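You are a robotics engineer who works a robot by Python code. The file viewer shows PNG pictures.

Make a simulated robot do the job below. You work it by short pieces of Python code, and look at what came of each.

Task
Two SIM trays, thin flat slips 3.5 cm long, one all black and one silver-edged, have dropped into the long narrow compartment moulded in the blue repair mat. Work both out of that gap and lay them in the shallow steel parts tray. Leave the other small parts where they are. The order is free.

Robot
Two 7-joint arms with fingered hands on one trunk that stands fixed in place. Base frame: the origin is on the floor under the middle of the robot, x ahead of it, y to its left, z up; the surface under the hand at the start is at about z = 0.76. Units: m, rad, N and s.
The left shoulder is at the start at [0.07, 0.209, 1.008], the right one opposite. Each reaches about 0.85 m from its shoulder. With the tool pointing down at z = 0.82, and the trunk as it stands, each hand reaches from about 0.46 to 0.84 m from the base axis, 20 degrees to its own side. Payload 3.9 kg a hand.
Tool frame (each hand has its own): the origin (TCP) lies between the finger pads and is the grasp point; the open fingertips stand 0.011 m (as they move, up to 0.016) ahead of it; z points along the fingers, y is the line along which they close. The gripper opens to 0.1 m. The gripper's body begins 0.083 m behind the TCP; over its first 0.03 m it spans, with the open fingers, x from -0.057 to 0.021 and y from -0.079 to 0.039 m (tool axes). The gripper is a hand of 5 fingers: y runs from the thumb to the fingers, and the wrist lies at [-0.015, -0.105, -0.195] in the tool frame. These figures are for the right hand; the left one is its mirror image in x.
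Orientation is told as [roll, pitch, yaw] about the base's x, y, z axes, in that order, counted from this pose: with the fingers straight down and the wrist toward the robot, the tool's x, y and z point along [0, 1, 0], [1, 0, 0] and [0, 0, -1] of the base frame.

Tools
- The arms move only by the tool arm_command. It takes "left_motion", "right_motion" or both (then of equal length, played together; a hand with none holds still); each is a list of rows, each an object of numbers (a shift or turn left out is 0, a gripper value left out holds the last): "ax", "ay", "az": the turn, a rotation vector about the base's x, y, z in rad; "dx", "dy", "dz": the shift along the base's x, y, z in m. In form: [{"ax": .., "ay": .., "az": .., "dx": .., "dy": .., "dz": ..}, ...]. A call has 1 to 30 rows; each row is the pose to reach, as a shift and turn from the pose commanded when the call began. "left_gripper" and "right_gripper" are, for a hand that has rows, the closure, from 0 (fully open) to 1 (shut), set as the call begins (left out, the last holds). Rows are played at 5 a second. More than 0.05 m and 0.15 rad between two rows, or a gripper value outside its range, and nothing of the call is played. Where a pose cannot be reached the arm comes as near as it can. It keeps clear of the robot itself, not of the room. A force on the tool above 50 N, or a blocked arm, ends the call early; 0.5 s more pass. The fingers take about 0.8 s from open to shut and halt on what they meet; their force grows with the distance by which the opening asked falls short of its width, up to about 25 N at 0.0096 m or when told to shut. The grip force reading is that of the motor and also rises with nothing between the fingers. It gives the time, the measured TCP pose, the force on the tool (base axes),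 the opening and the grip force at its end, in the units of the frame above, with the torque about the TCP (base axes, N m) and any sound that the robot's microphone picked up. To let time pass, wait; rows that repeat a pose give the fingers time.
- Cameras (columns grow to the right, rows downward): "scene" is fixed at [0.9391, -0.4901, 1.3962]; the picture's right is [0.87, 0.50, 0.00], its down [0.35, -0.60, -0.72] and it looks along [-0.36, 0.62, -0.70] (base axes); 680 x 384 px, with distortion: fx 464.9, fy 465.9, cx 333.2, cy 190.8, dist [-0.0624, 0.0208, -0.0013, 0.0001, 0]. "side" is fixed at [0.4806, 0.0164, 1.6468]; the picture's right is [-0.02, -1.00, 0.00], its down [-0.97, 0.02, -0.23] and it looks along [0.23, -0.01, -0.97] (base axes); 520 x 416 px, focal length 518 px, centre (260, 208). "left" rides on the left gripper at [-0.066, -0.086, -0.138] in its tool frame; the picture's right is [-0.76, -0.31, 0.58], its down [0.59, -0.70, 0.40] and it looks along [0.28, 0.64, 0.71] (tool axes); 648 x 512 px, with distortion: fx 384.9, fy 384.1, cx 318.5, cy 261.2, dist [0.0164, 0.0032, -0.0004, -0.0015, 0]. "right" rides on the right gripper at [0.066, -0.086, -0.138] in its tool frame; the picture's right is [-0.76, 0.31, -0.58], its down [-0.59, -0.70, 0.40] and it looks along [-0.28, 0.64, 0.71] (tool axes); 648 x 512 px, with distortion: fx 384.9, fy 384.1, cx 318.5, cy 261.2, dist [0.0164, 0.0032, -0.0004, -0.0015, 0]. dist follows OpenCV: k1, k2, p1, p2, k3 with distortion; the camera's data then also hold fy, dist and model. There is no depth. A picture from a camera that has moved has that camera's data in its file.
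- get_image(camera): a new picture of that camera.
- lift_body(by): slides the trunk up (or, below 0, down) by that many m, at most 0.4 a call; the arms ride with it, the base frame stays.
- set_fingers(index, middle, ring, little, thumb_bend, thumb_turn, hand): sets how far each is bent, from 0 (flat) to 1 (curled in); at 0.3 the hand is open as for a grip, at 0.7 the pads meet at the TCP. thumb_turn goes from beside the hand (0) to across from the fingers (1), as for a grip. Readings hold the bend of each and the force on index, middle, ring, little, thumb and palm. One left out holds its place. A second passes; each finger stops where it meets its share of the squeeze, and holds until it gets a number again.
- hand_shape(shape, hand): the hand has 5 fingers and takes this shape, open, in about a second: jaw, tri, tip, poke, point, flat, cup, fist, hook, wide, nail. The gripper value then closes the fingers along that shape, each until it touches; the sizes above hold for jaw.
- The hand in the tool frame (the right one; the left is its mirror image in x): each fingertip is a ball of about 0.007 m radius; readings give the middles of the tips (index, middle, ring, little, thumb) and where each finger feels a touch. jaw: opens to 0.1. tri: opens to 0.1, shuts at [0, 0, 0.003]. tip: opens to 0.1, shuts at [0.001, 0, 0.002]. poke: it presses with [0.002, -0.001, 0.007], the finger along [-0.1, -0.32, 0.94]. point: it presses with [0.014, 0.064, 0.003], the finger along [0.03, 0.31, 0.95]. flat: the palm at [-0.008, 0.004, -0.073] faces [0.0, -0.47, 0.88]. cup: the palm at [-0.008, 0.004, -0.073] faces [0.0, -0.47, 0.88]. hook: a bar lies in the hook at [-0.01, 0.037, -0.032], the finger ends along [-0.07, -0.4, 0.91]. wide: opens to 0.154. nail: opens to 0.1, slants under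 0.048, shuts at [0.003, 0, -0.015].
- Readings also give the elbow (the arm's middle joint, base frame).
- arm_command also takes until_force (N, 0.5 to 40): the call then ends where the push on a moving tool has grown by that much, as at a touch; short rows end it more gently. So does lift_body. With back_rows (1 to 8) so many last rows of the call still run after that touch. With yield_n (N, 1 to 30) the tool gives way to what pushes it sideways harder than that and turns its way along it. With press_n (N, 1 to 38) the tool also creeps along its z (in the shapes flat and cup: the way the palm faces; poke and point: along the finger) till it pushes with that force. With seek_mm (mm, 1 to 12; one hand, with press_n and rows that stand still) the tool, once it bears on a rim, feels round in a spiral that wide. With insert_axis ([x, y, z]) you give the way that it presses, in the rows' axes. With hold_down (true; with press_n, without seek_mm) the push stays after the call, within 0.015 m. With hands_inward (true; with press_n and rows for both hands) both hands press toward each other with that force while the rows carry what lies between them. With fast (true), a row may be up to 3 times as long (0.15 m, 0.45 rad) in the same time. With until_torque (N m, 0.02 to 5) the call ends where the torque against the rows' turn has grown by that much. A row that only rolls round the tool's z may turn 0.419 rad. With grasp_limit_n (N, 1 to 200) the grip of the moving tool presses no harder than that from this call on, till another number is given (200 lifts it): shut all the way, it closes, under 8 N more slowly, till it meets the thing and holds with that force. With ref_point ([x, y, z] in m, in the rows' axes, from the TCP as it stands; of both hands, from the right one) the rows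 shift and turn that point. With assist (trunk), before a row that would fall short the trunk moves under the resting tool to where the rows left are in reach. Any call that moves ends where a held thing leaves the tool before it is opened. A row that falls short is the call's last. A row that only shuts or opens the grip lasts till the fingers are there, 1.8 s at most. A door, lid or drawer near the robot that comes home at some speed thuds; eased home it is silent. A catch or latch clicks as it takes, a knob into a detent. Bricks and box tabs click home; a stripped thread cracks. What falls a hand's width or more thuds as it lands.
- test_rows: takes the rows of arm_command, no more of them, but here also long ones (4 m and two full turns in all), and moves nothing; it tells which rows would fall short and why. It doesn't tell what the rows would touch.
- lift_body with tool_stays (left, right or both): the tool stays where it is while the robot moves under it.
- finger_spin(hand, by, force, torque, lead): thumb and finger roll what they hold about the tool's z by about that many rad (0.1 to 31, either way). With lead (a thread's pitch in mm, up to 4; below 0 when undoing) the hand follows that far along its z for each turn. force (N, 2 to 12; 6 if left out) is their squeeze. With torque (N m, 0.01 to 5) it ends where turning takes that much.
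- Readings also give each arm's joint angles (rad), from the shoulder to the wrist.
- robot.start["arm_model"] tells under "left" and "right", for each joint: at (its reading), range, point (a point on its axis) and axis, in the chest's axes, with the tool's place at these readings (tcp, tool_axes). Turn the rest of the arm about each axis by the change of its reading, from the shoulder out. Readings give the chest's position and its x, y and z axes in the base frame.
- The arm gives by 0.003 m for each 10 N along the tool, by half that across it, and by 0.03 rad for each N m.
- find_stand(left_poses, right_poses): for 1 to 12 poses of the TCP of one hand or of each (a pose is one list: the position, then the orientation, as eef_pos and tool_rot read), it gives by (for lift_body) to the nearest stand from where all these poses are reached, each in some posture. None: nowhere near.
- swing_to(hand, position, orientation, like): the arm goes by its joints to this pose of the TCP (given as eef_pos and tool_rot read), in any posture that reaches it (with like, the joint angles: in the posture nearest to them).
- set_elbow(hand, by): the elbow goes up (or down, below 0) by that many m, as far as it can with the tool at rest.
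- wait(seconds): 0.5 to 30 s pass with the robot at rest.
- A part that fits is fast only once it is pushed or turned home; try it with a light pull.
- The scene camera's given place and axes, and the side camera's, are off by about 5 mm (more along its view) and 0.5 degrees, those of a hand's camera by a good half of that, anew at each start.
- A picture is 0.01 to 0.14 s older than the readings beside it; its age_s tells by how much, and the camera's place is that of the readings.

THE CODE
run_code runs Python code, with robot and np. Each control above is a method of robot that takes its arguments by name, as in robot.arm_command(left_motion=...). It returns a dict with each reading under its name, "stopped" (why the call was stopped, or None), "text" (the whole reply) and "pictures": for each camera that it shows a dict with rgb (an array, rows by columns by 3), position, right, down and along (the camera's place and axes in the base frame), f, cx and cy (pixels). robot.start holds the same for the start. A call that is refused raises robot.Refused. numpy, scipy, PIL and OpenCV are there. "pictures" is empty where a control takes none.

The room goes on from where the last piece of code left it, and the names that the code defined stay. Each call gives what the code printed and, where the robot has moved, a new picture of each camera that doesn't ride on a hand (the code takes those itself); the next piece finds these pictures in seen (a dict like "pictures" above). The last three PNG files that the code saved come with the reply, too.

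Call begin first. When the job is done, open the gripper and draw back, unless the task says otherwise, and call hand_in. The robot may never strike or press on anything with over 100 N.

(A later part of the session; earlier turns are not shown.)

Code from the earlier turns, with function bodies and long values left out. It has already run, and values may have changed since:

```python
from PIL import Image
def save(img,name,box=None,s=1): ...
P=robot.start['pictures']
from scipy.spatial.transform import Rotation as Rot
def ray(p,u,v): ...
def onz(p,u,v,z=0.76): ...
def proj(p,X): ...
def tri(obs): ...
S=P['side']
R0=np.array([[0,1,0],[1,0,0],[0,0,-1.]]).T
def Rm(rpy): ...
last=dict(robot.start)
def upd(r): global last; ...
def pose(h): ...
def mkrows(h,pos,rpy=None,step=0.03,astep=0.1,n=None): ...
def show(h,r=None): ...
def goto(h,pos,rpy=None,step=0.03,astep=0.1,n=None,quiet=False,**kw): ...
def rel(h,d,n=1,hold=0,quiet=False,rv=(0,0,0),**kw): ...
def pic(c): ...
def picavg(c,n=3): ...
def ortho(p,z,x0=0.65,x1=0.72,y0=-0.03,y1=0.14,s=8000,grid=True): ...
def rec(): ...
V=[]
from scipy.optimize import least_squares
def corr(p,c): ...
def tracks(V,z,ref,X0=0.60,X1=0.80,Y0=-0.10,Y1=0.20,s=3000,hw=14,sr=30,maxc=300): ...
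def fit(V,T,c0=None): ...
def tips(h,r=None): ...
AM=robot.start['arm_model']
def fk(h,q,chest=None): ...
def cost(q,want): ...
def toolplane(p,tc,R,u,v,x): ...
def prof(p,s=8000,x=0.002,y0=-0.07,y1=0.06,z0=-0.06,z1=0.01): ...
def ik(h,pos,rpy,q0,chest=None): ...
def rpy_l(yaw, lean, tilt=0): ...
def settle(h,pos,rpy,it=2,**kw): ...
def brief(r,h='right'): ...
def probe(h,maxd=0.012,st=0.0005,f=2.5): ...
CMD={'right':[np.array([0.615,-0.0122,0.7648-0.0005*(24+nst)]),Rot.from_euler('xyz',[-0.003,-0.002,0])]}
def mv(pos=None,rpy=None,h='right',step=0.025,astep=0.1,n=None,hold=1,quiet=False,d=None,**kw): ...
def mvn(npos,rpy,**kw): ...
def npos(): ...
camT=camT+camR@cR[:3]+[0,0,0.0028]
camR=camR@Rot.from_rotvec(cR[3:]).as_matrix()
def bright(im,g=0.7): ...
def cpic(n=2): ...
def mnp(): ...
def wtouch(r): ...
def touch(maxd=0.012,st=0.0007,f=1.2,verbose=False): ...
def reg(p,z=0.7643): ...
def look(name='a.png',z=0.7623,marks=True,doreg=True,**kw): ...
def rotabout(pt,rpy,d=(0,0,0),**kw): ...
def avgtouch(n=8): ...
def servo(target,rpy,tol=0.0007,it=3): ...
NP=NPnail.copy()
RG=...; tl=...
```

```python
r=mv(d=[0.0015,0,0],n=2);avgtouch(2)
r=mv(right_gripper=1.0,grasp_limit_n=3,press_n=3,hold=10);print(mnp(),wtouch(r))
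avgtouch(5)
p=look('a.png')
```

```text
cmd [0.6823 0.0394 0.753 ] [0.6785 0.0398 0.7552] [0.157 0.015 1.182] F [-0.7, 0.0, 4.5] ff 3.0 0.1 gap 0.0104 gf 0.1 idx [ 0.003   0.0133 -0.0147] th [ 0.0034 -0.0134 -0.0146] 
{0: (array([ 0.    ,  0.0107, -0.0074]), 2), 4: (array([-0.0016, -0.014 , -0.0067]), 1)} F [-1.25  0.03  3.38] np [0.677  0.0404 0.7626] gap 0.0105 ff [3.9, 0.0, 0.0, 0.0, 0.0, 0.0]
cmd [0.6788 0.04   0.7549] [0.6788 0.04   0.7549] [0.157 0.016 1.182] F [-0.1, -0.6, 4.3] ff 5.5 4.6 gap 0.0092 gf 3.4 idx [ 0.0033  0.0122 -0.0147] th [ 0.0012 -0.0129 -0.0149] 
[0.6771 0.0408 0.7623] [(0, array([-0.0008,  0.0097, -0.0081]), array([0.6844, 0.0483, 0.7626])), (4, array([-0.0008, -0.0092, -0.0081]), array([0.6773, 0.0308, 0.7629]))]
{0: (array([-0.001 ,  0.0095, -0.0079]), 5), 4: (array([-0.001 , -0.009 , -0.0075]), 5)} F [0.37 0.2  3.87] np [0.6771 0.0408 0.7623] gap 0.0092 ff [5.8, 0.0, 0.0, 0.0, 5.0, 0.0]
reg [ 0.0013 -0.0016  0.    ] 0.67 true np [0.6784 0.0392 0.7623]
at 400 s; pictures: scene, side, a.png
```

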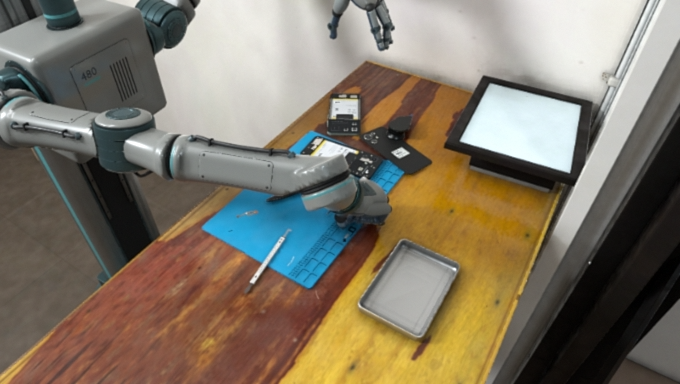

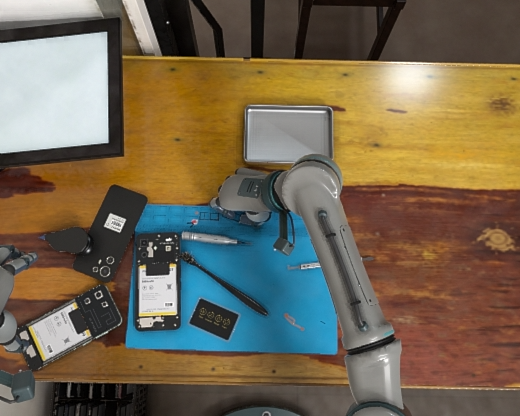

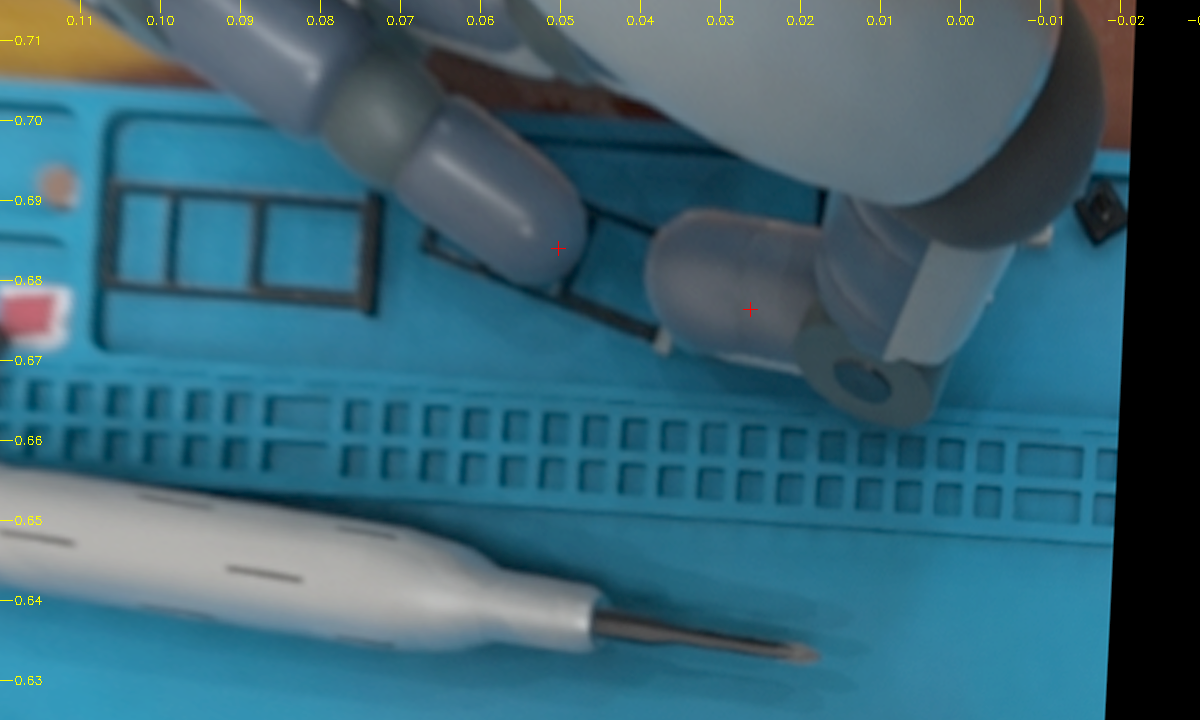

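```python
for i in range(9):
    r=mv(d=[0,0,0.0005],quiet=True)
    if r['stopped']: print(r['stopped']);break
    avgtouch(1)
    if last['right_finger_gap']<0.006: break
p=look('a.png')
```

```text
{0: (array([-0.0004,  0.0099, -0.0082]), 1), 4: (array([-0.0013, -0.0088, -0.0081]), 1)} F [0.08 0.78 3.59] np [0.6771 0.0407 0.7623] gap 0.0092 ff [5.9, 0.0, 0.0, 0.0, 4.9, 0.0]
{0: (array([-0.0006,  0.01  , -0.0074]), 1), 4: (array([-0.0011, -0.0084, -0.0083]), 1)} F [-0.29  1.2   2.62] np [0.6771 0.0405 0.7624] gap 0.0092 ff [5.1, 0.1, 0.0, 0.1, 3.5, 0.0]
{0: (array([-0.0011,  0.0106, -0.0083]), 1), 4: (array([-0.0009, -0.008 , -0.0084]), 1)} F [0.36 0.09 2.39] np [0.6769 0.0404 0.7623] gap 0.0098 ff [4.4, 0.1, 0.1, 0.0, 3.5, 0.1]
{0: (array([-0.0012,  0.0096, -0.0081]), 1), 4: (array([-0.0008, -0.0066, -0.0079]), 1)} F [-0.05 -0.31  0.36] np [0.6769 0.0403 0.7624] gap 0.0097 ff [2.8, 0.1, 0.0, 0.0, 2.4, 0.0]
{0: (array([-0.0013,  0.01  , -0.0083]), 1), 4: (array([-0.0014, -0.0071, -0.0081]), 1)} F [-0.47  0.04  0.05] np [0.6769 0.0404 0.7624] gap 0.0097 ff [2.7, 0.0, 0.0, 0.0, 2.4, 0.1]
{0: (array([-0.0009,  0.0103, -0.0074]), 1), 4: (array([-0.0008, -0.0056, -0.0081]), 1)} F [-0.02  0.06 -0.06] np [0.6759 0.0393 0.7633] gap 0.0097 ff [2.1, 0.0, 0.0, 0.1, 2.0, 0.1]
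{0: (array([-0.0009,  0.0104, -0.0078]), 1), 4: (array([-0.0012, -0.0061, -0.0088]), 1)} F [-0.39  0.14 -0.15] np [0.6759 0.0394 0.7632] gap 0.0097 ff [2.1, 0.1, 0.1, 0.1, 2.0, 0.0]
{0: (array([-0.0008,  0.0095, -0.0081]), 1), 4: (array([-0.0004, -0.0061, -0.0079]), 1)} F [ 0.11 -0.44 -0.32] np [0.6763 0.0385 0.763 ] gap 0.0097 ff [2.1, 0.1, 0.0, 0.0, 2.0, 0.0]
{0: (array([-0.0002,  0.0096, -0.0081]), 1), 4: (array([-0.0012, -0.0063, -0.0082]), 1)} F [ 0.44  0.23 -0.41] np [0.677  0.0389 0.7647] gap 0.0097 ff [2.1, 0.1, 0.0, 0.0, 2.2, 0.0]
reg [ 0.0011 -0.0004  0.    ] 0.68 true np [0.6782 0.0386 0.7647]
at 409 s; pictures: scene, side, a.png
```

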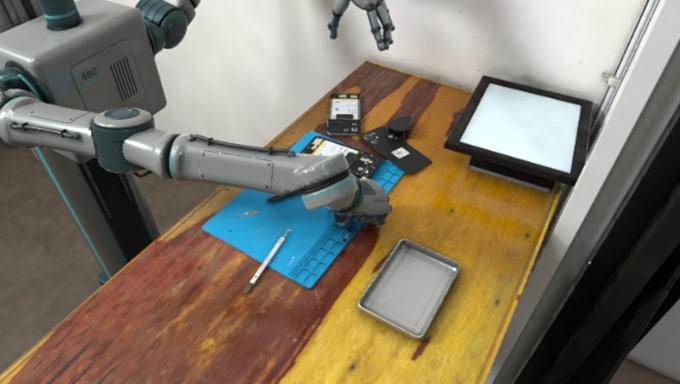

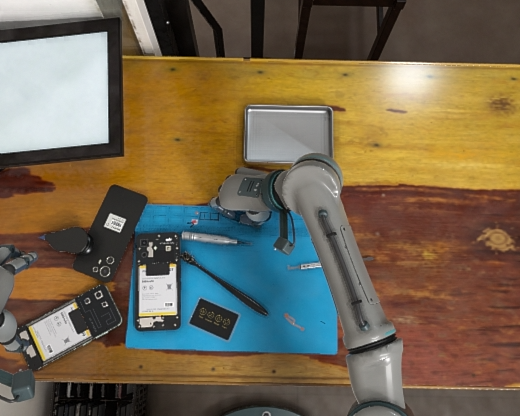

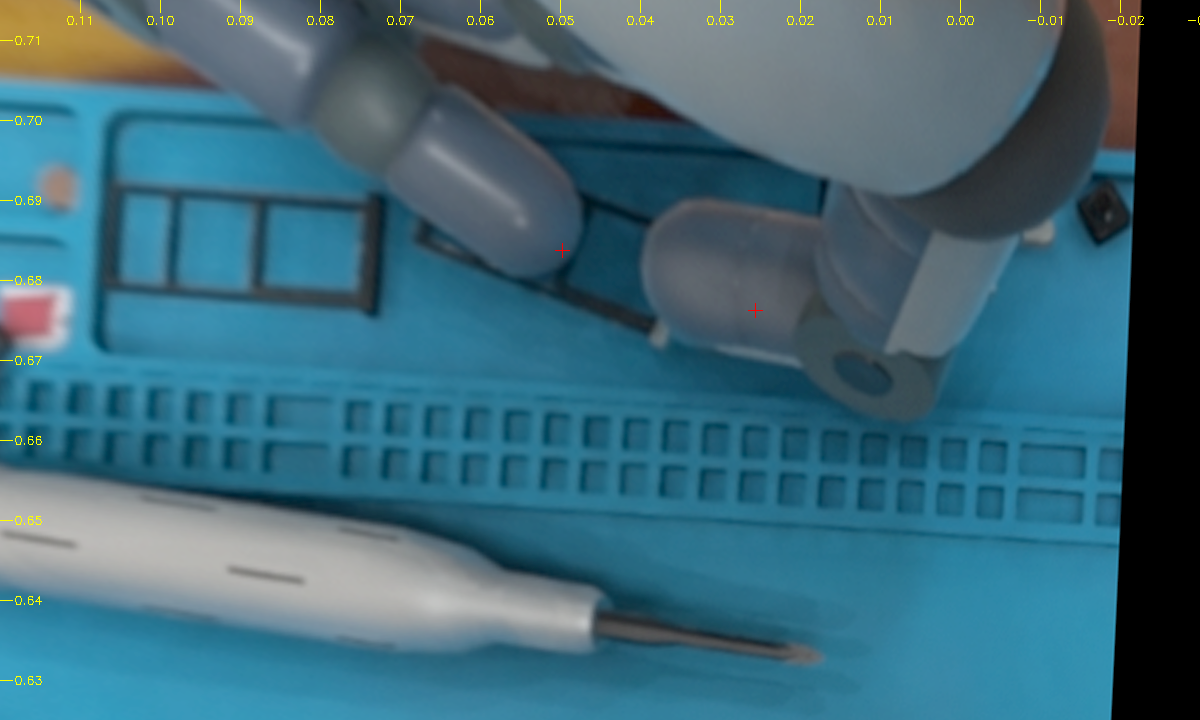

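```python
r=mv(d=[0,0,0.006],n=6)
if not r['stopped']: r=mv(d=[0,0,0.018],n=8)
avgtouch(2)
p=cpic();save(bright(p['rgb']),'a.png',(200,220,420,480),4)
save(bright(p['rgb']),'b.png',None,2)
```

```text
cmd [0.6788 0.04   0.7654] [0.6788 0.0382 0.7633] [0.157 0.019 1.184] F [0.2, 0.2, -0.4] ff 2.1 2.0 gap 0.0097 gf 3.4 idx [ 0.0033  0.0122 -0.0147] th [ 0.0012 -0.0129 -0.0149] 
cmd [0.6788 0.04   0.7834] [0.6783 0.0392 0.7812] [0.157 0.018 1.182] F [-0.4, 0.1, 0.1] ff 2.1 2.1 gap 0.0097 gf 2.8 idx [ 0.0033  0.0122 -0.0147] th [ 0.0012 -0.0129 -0.0149] 
{0: (array([-0.0012,  0.0101, -0.0077]), 2), 4: (array([-0.0006, -0.006 , -0.008 ]), 2)} F [ 0.28 -0.5   0.12] np [0.6764 0.0404 0.7885] gap 0.0097 ff [2.1, 0.0, 0.1, 0.0, 2.1, 0.1]
at 414 s; pictures: scene, side, a.png, b.png
```

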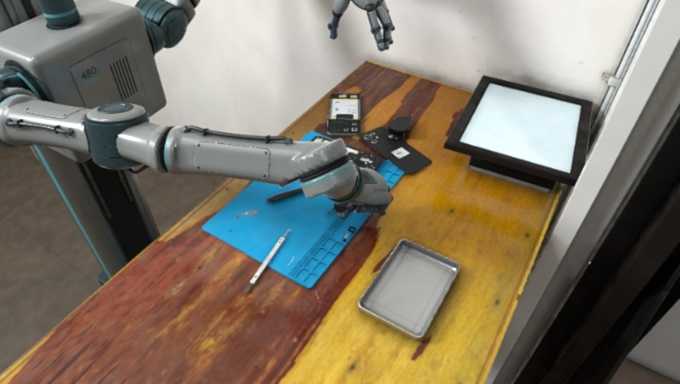

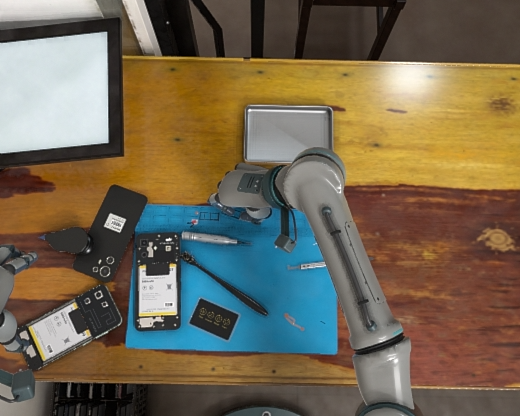

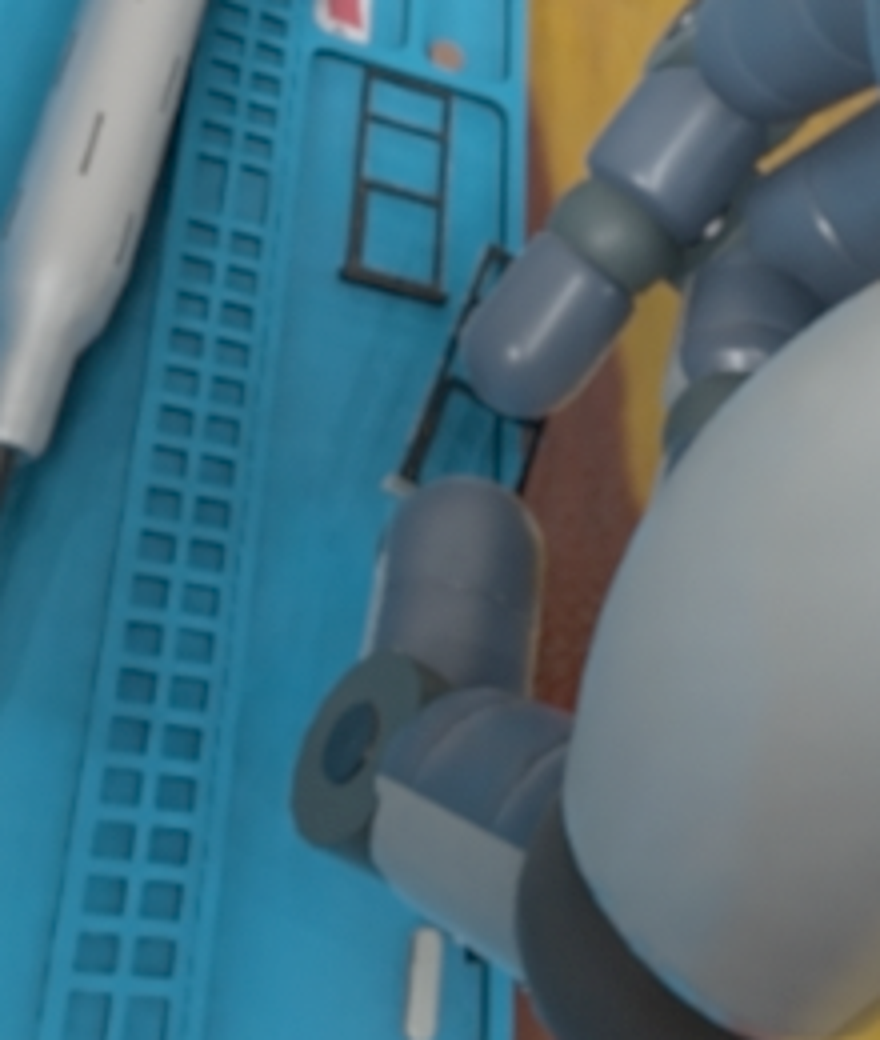

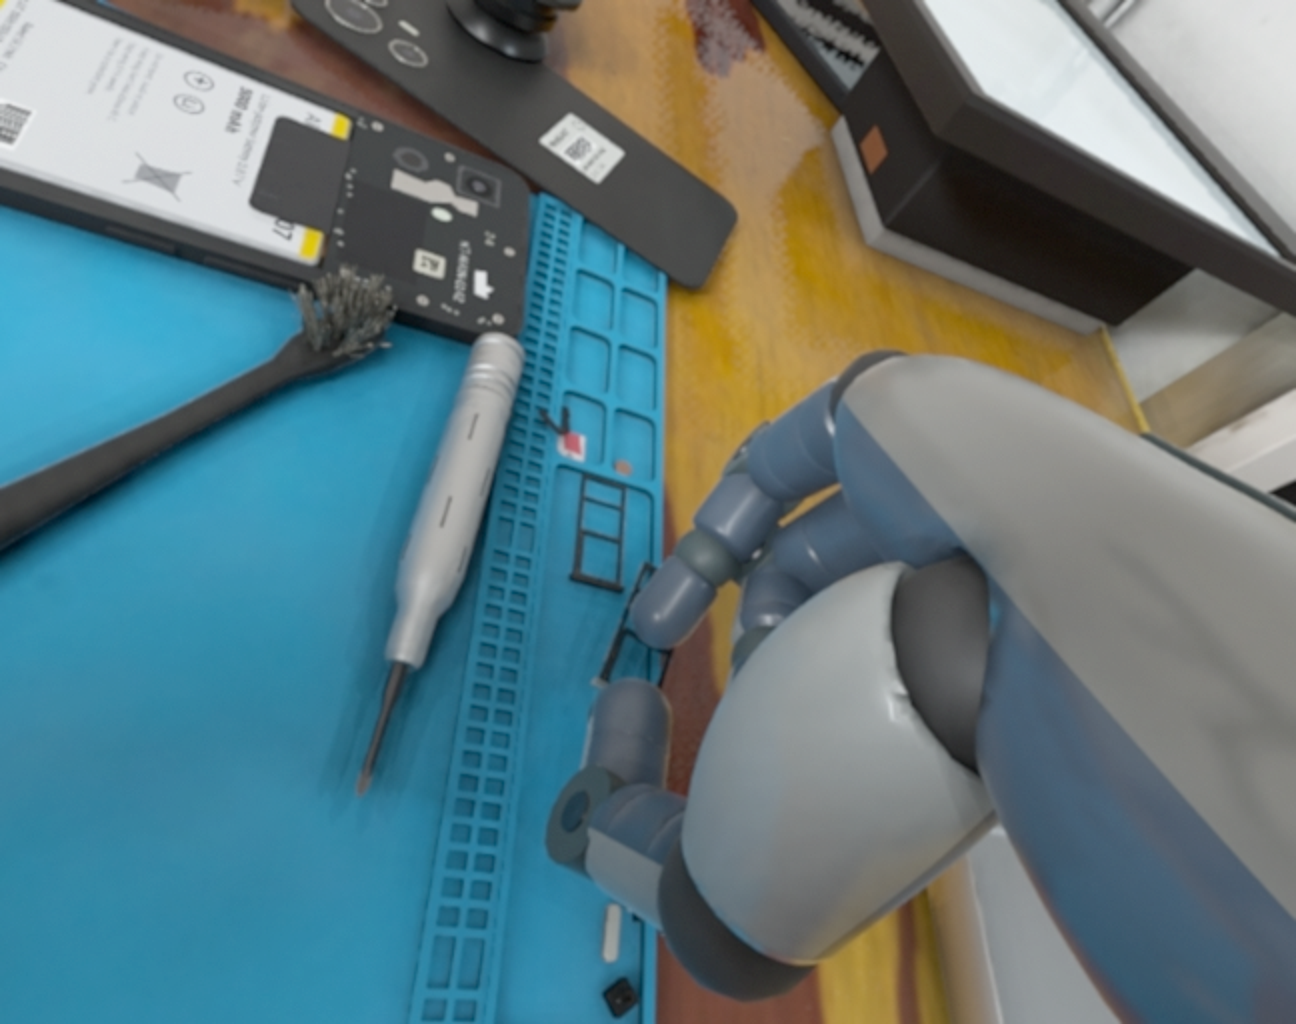

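```python
def fixcam(p,tc,rr):
    q=dict(p);R=Rm(rr);q['position']=np.array(tc)+R@camT;q['right'],q['down'],q['along']=(R@camR).T;return q
P0=fixcam(P['right'],robot.start['right_eef_pos'],robot.start['right_tool_rot'])
views=[P0,fixcam(V[2],*V[2]['tcp']),fixcam(V[1],*V[1]['tcp']),S]
ims=[ortho(p,0.775,0.76,0.91,-0.15,0.05,s=3600) for p in views]
Image.fromarray(np.vstack([np.hstack(ims[0:2]),np.hstack(ims[2:4])])).save('a.png')
```

```text
at 414 s; pictures: a.png
```

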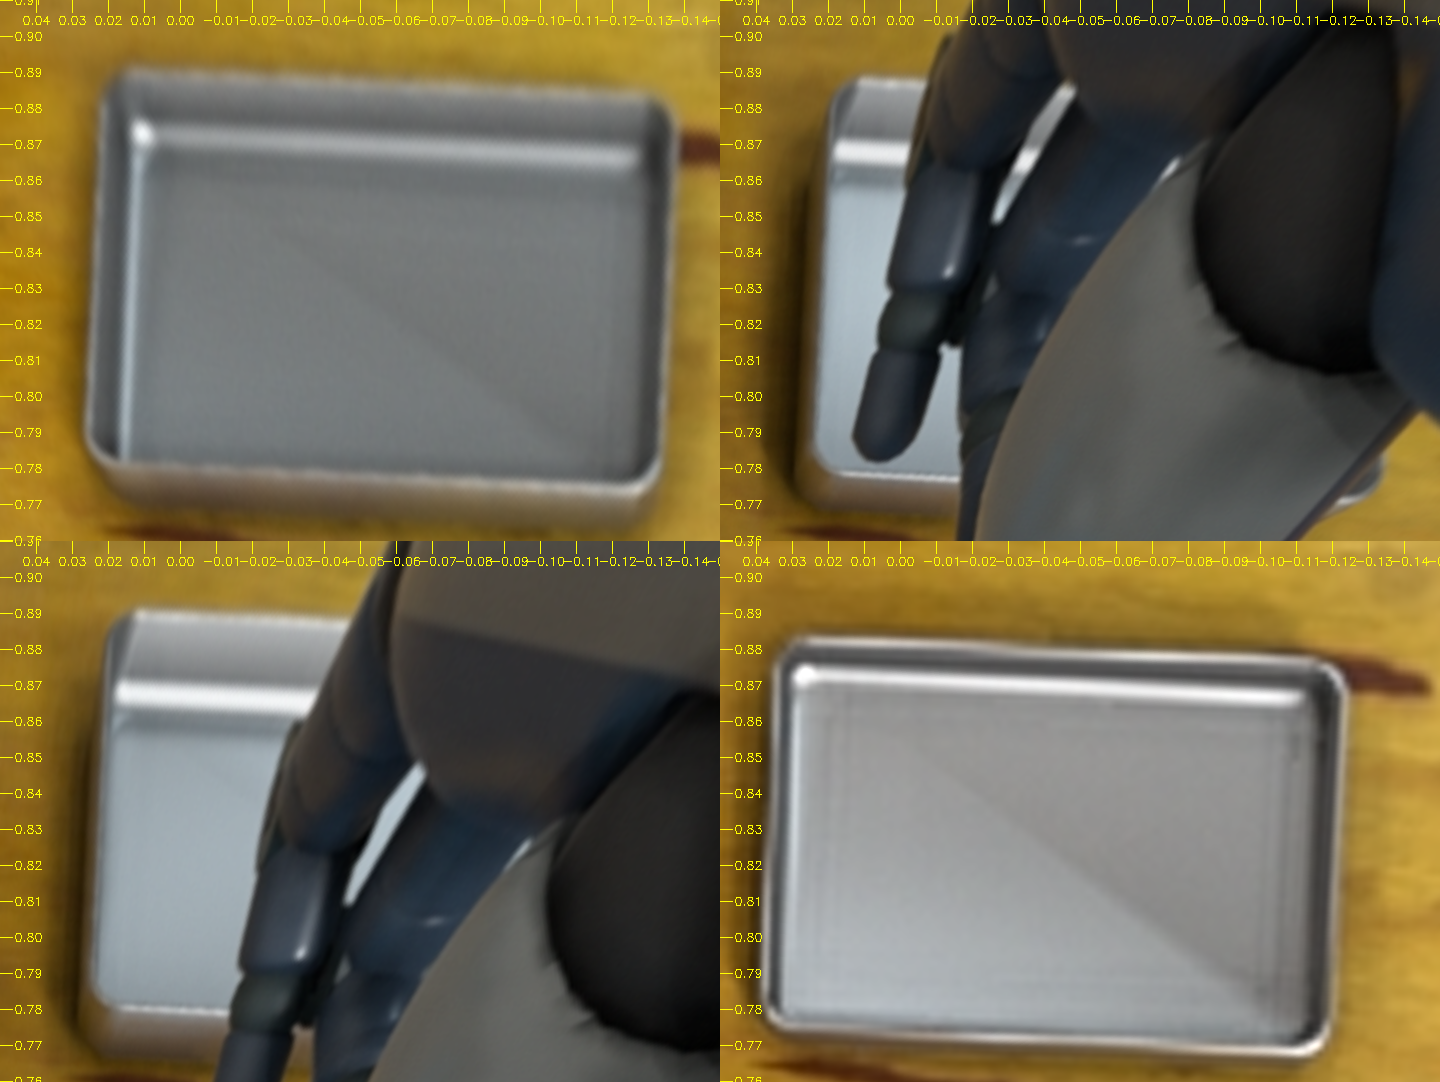

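```python
HS=[]
for y in (-0.013,-0.02): HS.append((0.002,y,-0.015,0.0082))
for y in (-0.027,): HS.append((0.002,y,-0.017,0.0082))
for x in (-0.004,0.008):
    for y in (-0.037,-0.043): HS.append((x,y,-0.0195,0.0095))
HS+=[(0.003,-0.042,-0.035,0.011),(0.003,-0.04,-0.05,0.011),(0.003,-0.042,-0.07,0.02),(0.003,-0.04,-0.09,0.026),(0.003,0.014,-0.015,0.008),(0.002,0.03,-0.027,0.008),(0.002,0.05,-0.04,0.011)]
for x,z in ((-0.01,-0.032),(-0.025,-0.04),(-0.04,-0.047)):
    for y in (-0.012,0.01,0.03): HS.append((x,y,z,0.009))
HS+=[(0.066,-0.086,-0.138,0.035),(-0.015,-0.105,-0.195,0.05),(-0.015,-0.06,-0.13,0.04)]
HS=np.array(HS)
SIMc=np.array([[x,y,-0.0072+0.16*(x+0.001)] for x in (-0.008,0.008) for y in (-0.006,0.029)])
def clear(W,rad):
    # distance of spheres from table, tray floor and tray walls
    c,s=np.cos(-0.035),np.sin(-0.035)
    u=(W[:,0]-0.830)*c+(W[:,1]+0.055)*s;v=-(W[:,0]-0.830)*s+(W[:,1]+0.055)*c
    din=np.minimum(0.054-np.abs(u),0.078-np.abs(v))
    dr=np.hypot(din,np.maximum(0,W[:,2]-0.779))
    dr2=np.hypot(din-0.008,np.maximum(0,W[:,2]-0.765))
    return np.minimum(np.minimum(dr,dr2),W[:,2]-0.7615)-rad,din
loR,hiR=np.array(AM['right']['range']).T
def pcost(q,ch,yt):
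    t,R,pts=fk('right',q,ch)
    W=t+HS[:,:3]@R.T;cl,_=clear(W,HS[:,3]);m=np.where(HS[:,3]<0.0083,0.002,0.005)
    Sx=t+SIMc@R.T;cs,din=clear(Sx,0)
    r=list(np.maximum(0,m-cl)/0.0003)+list(np.maximum(0,0.001-cs)/0.0003)+list(np.maximum(0,0.019-din)/0.0005)+list((Sx[:,2]-0.762)/0.005)
    r+=[(Sx[:,1].mean()-yt)/0.01,max(0,0.42-q[3])*50]+list(np.maximum(0,0.85-pts[3:,2])/0.002)
    r+=list(np.maximum(0,loR+0.15-q)*50)+list(np.maximum(0,q-hiR+0.15)*50)+list((q-np.array(last['right_joint angles']))*0.1)
    return np.array(r)
ch=np.array(last['chest position']);print(ch,last['right_joint angles'])
SOL=[]
for dz in (0,-0.05):
  for yt in (-0.03,-0.08):
    sol=[]
    for yaw,lean,tl in ((1.4,-0.7,0),(0.9,-0.5,-0.1),(0.3,-0.2,-0.3),(-0.3,0.2,-0.3)):
        q,e=ik('right',np.array([0.81,yt,0.765]),rpy_l(yaw,lean,tl),np.array(last['right_joint angles']),ch+[0,0,dz])
        s=least_squares(pcost,q,args=(ch+[0,0,dz],yt),max_nfev=150);sol.append((s.cost,s.x))
    sol.sort(key=lambda a:a[0])
    for c_,q in sol[:2]:
        t,R,pts=fk('right',q,ch+[0,0,dz]);Sx=t+SIMc@R.T;SOL.append((t,R,q))
        print(dz,yt,round(c_,1),q.round(2),'tcp',t,'rpy',Rot.from_matrix(R@R0.T).as_euler('xyz').round(2),'sim',Sx.mean(0),'z',Sx[:,2].round(3),'wr',pts[5].round(2))
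```

```text
[0.0006 0.001  0.9424] [1.653, -0.099, 1.299, 0.227, -0.244, -1.543, -0.436]
0 -0.03 7.4 [ 1.65  0.04  1.13  0.42 -0.7  -0.72 -1.13] tcp [ 0.8229 -0.0449  0.7644] rpy [-0.69  0.04  1.26] sim [ 0.8222 -0.0323  0.7693] z [0.776 0.775 0.764 0.762] wr [ 0.69 -0.1   0.93]
0 -0.03 7.4 [ 1.64  0.04  1.14  0.42 -0.71 -0.72 -1.13] tcp [ 0.8229 -0.0449  0.7644] rpy [-0.69  0.04  1.26] sim [ 0.8222 -0.0323  0.7693] z [0.776 0.775 0.764 0.762] wr [ 0.69 -0.1   0.93]
0 -0.08 9.0 [ 1.73  0.19  1.02  0.7  -0.92 -0.52 -0.94] tcp [ 0.8244 -0.0824  0.7655] rpy [-0.77  0.06  1.19] sim [ 0.8242 -0.0696  0.7699] z [0.777 0.775 0.764 0.762] wr [ 0.67 -0.13  0.92]
0 -0.08 13.2 [ 1.81 -0.07  0.19  0.42  0.13 -0.87  0.89] tcp [ 0.8026 -0.0759  0.7694] rpy [ 0.44  0.13 -0.37] sim [ 0.8129 -0.0831  0.7742] z [0.774 0.77  0.779 0.774] wr [ 0.69 -0.14  0.95]
-0.05 -0.03 7.4 [ 1.72  0.04  1.15  0.42 -0.69 -0.8  -1.09] tcp [ 0.8228 -0.0448  0.7645] rpy [-0.7   0.05  1.27] sim [ 0.822  -0.0322  0.7694] z [0.776 0.775 0.764 0.762] wr [ 0.68 -0.1   0.93]
-0.05 -0.03 10.4 [ 1.74 -0.02  1.05  0.42 -0.74 -0.72 -0.93] tcp [ 0.8267 -0.0264  0.7656] rpy [-0.72  0.03  1.18] sim [ 0.8268 -0.0139  0.7706] z [0.777 0.776 0.765 0.764] wr [ 0.68 -0.08  0.92]
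-0.05 -0.08 9.0 [ 1.81  0.19  1.04  0.69 -0.89 -0.63 -0.9 ] tcp [ 0.8246 -0.0828  0.7655] rpy [-0.77  0.06  1.18] sim [ 0.8245 -0.07    0.7699] z [0.777 0.775 0.764 0.762] wr [ 0.67 -0.13  0.92]
-0.05 -0.08 14.0 [ 1.89 -0.09  0.1   0.42  0.26 -0.94  0.9 ] tcp [ 0.8027 -0.0757  0.7697] rpy [ 0.45  0.12 -0.38] sim [ 0.8129 -0.0831  0.7745] z [0.774 0.77  0.779 0.775] wr [ 0.69 -0.14  0.95]
at 414 s; pictures: none, as the robot has not moved
```

```python
def held(): return last['right_finger_gap']>0.006 and last['right_finger forces'][0]>0.8
r=mvn([0.680,0.035,0.796],rpy_l(1.2,-0.25,0.02),step=0.004,astep=0.025)
RP1=rpy_l(1.25,-0.73,0.04)
tg=np.array([0.8235,-0.037,0.7645])
print(robot.test_rows(right_motion=mkrows('right',tg+[0,0,0.03],RP1))['text'].split('\n')[0])
if held():
    r=mv((CMD['right'][0]+tg+[0,0,0.03])/2,rpy_l(1.225,-0.49,0.03),step=0.004,astep=0.025)
if held():
    r=mv(tg+[0,0,0.03],RP1,step=0.004,astep=0.025)
print(last['right_joint angles'])
p=cpic();save(bright(p['rgb']),'b.png',None,2)
```

```text
cmd [0.6843 0.0332 0.79  ] [0.685  0.0317 0.788 ] [-0.251  0.012  1.194] F [-1.6, 0.5, 0.3] ff 1.9 2.0 gap 0.0097 gf 2.9 idx [ 0.0033  0.0122 -0.0147] th [ 0.0012 -0.0129 -0.0149] 
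every row is in reach
cmd [ 0.7539 -0.0019  0.7922] [ 0.752  -0.0026  0.7903] [-0.493  0.022  1.207] F [0.3, -0.6, 0.2] ff 2.0 2.0 gap 0.0097 gf 3.5 idx [ 0.0033  0.0122 -0.0147] th [ 0.0012 -0.0129 -0.0149] 
cmd [ 0.8235 -0.037   0.7945] [ 0.8236 -0.0369  0.7922] [-0.729  0.027  1.221] F [-0.1, 1.6, 0.7] ff 2.0 2.0 gap 0.0097 gf 3.3 idx [ 0.0033  0.0122 -0.0147] th [ 0.0012 -0.0129 -0.0149] 
[1.716, 0.063, 1.091, 0.527, -0.805, -0.654, -0.981]
at 427 s; pictures: scene, side, b.png
```

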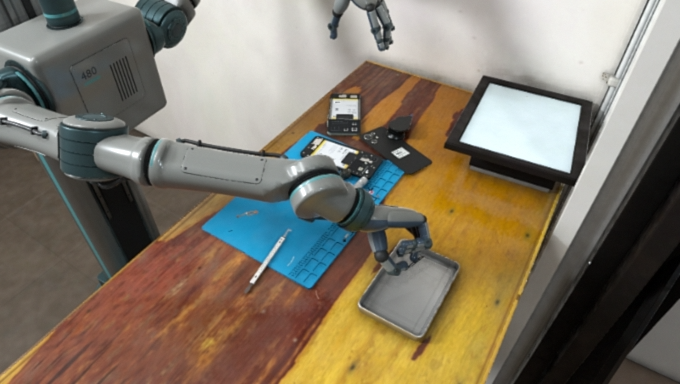

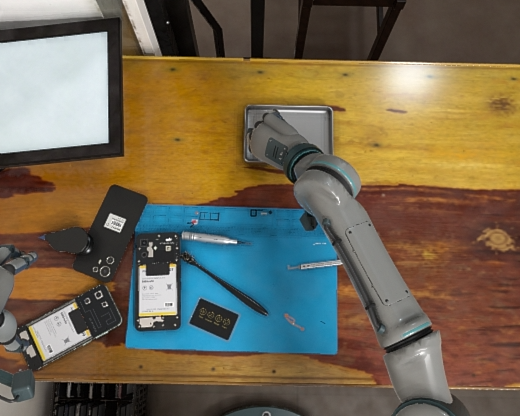

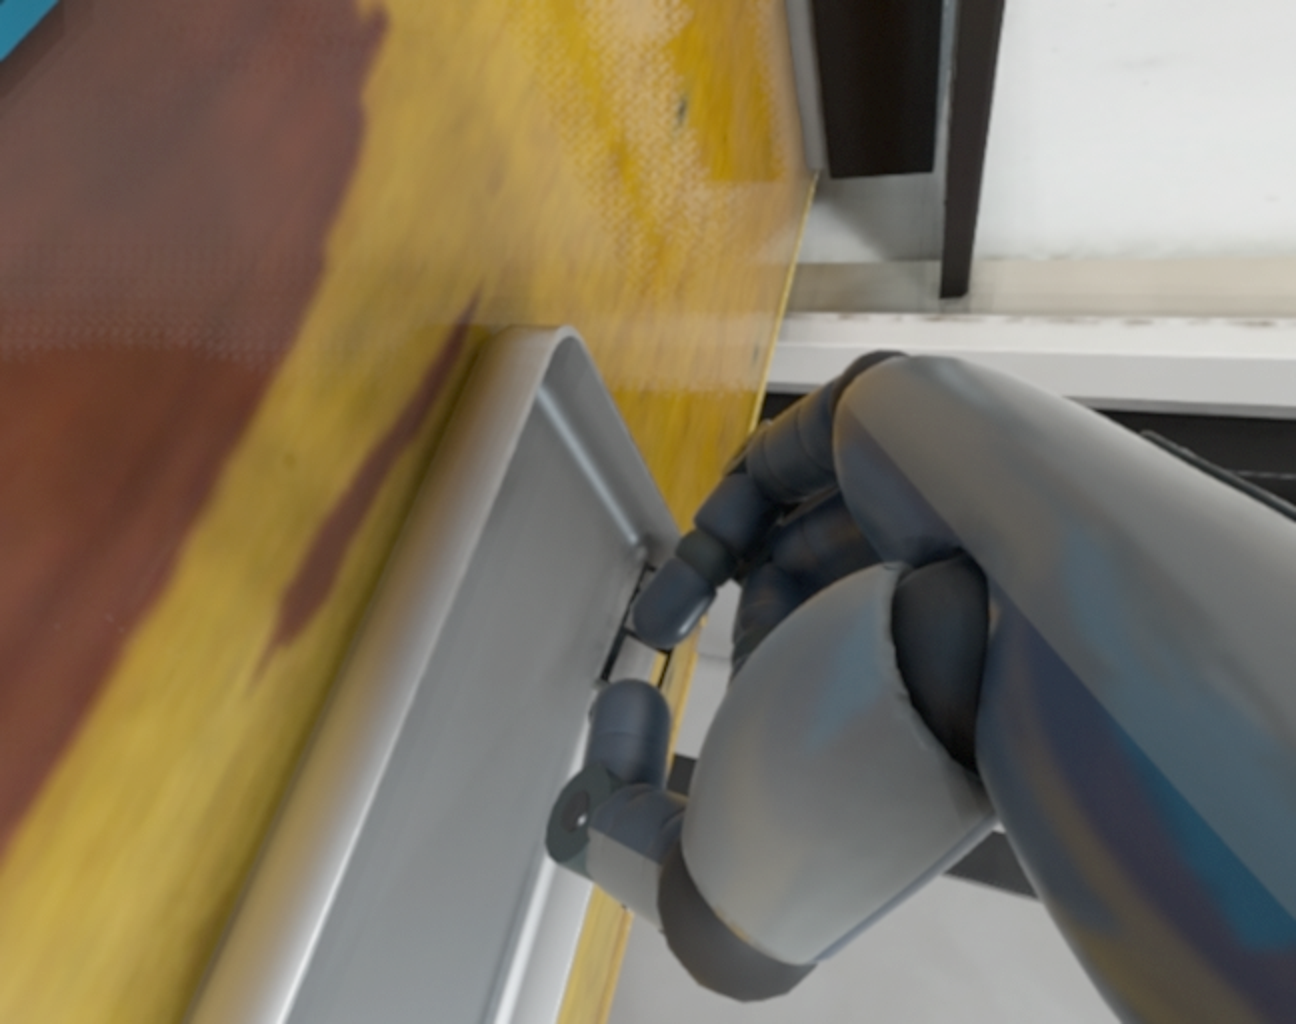

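```python
def lowsim():
    t,rr=pose('right');return (t+SIMc@Rm(rr).T)[:,2].min()
r=mv(d=[0,0,-0.014],n=5)
for i in range(12):
    r=mv(d=[0,0,-0.0015],quiet=True)
    print(round(lowsim(),4),r['right_finger forces'],r['right_contact_force'],r['right_finger_gap'],r['stopped'])
    if not held() or lowsim()<0.7635 or r['right_contact_force'][2]>2 or abs(r['right_finger forces'][4]-r['right_finger forces'][0])>0.6: break
p=cpic();save(bright(p['rgb']),'b.png',None,2)
```

```text
cmd [ 0.8235 -0.037   0.7805] [ 0.8224 -0.0376  0.7788] [-0.729  0.027  1.221] F [0.0, -0.5, -0.2] ff 2.0 2.0 gap 0.0097 gf 2.5 idx [ 0.0033  0.0122 -0.0147] th [ 0.0012 -0.0129 -0.0149] 
0.775 [1.9, 0.0, 0.1, 0.1, 2.0, 0.0] [0.8, 0.4, -0.1] 0.0097 None
0.7752 [2.0, 0.1, 0.0, 0.0, 2.0, 0.0] [-0.2, 0.0, 0.1] 0.0097 None
0.7734 [1.9, 0.0, 0.1, 0.0, 2.0, 0.0] [0.1, -0.2, 0.3] 0.0097 None
0.7709 [2.0, 0.1, 0.0, 0.1, 2.0, 0.1] [-0.2, 0.1, -0.3] 0.0097 None
0.7699 [2.0, 0.0, 0.1, 0.1, 2.1, 0.1] [-0.6, 0.1, -0.3] 0.0097 None
0.767 [2.0, 0.0, 0.1, 0.1, 2.0, 0.1] [-0.3, 0.3, 0.6] 0.0097 None
0.7662 [2.0, 0.1, 0.0, 0.0, 2.0, 0.0] [0.2, -0.7, -0.5] 0.0097 None
0.7644 [2.0, 0.1, 0.0, 0.0, 1.9, 0.0] [0.1, 0.0, 0.4] 0.0097 None
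0.7632 [2.9, 0.0, 0.0, 0.0, 2.1, 0.0] [0.6, 0.8, 1.2] 0.0097 None
at 433 s; pictures: scene, side, b.png
```

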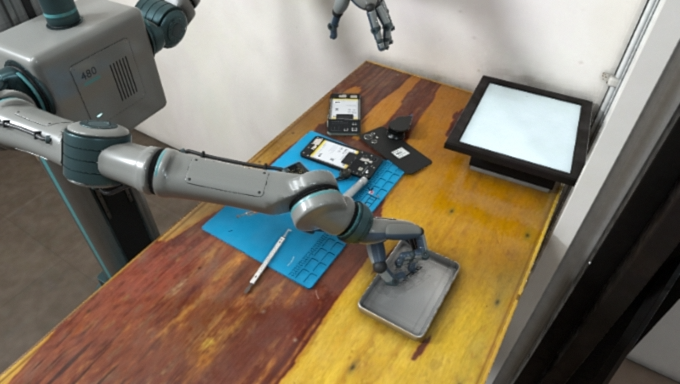

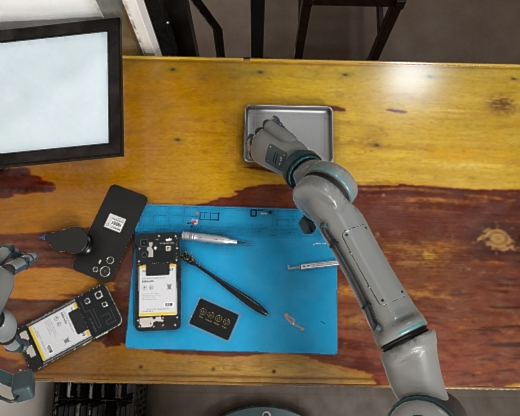

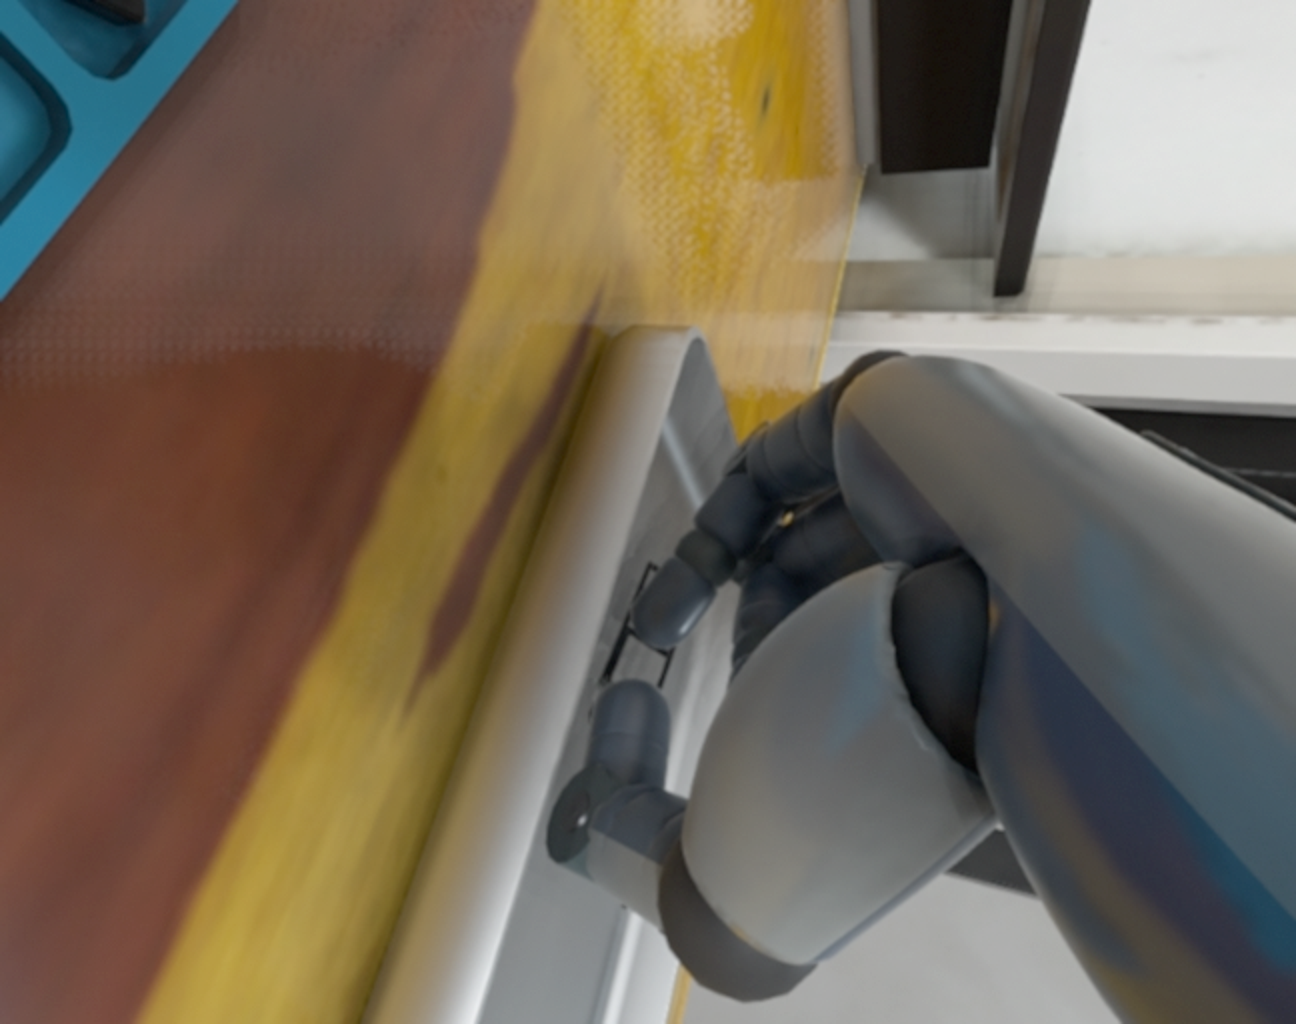

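```python
r=mv(d=[0,0,0.0012])
r=mv(right_gripper=0.85,hold=5)
p=cpic();save(bright(p['rgb']),'a.png',(200,220,420,480),4)
r=mv(d=[0,0,0.012],n=5)
p=cpic();save(bright(p['rgb']),'b.png',(200,220,420,480),4)
r=mv(d=[0,0,0.03],n=3)
mvn([0.75,-0.05,0.83],[0,0,0.0])
p=cpic();save(bright(p['rgb']),'c.png',None,2)
```

```text
cmd [ 0.8235 -0.037   0.7682] [ 0.8229 -0.0386  0.7655] [-0.729  0.027  1.221] F [-0.5, 0.8, 0.4] ff 2.1 2.1 gap 0.0097 gf 2.6 idx [ 0.0033  0.0122 -0.0147] th [ 0.0012 -0.0129 -0.0149] 
cmd [ 0.8235 -0.037   0.7682] [ 0.8246 -0.0388  0.7658] [-0.729  0.027  1.221] F [0.3, -0.1, 0.3] ff 0.1 0.1 gap 0.0151 gf 0.0 idx [ 0.0042  0.0147 -0.015 ] th [ 0.0018 -0.0148 -0.0142] 
cmd [ 0.8235 -0.037   0.7802] [ 0.8242 -0.0379  0.7776] [-0.729  0.027  1.221] F [0.5, 0.6, -0.1] ff 0.0 0.0 gap 0.0151 gf 0.0 idx [ 0.0042  0.0147 -0.015 ] th [ 0.0018 -0.0148 -0.0142] 
cmd [ 0.8235 -0.037   0.8102] [ 0.8227 -0.0387  0.8076] [-0.729  0.027  1.221] F [0.8, -0.3, -0.7] ff 0.0 0.0 gap 0.0151 gf 0.0 idx [ 0.0042  0.0147 -0.015 ] th [ 0.0018 -0.0148 -0.0142] 
cmd [ 0.75  -0.053  0.823] [ 0.7507 -0.055   0.823 ] [ 0.001 -0.004 -0.003] F [0.6, -0.8, 0.1] ff 0.0 0.1 gap 0.0151 gf 0.1 idx [ 0.0042  0.0147 -0.015 ] th [ 0.0018 -0.0148 -0.0142]
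at 441 s; pictures: scene, side, a.png, b.png, c.png
```

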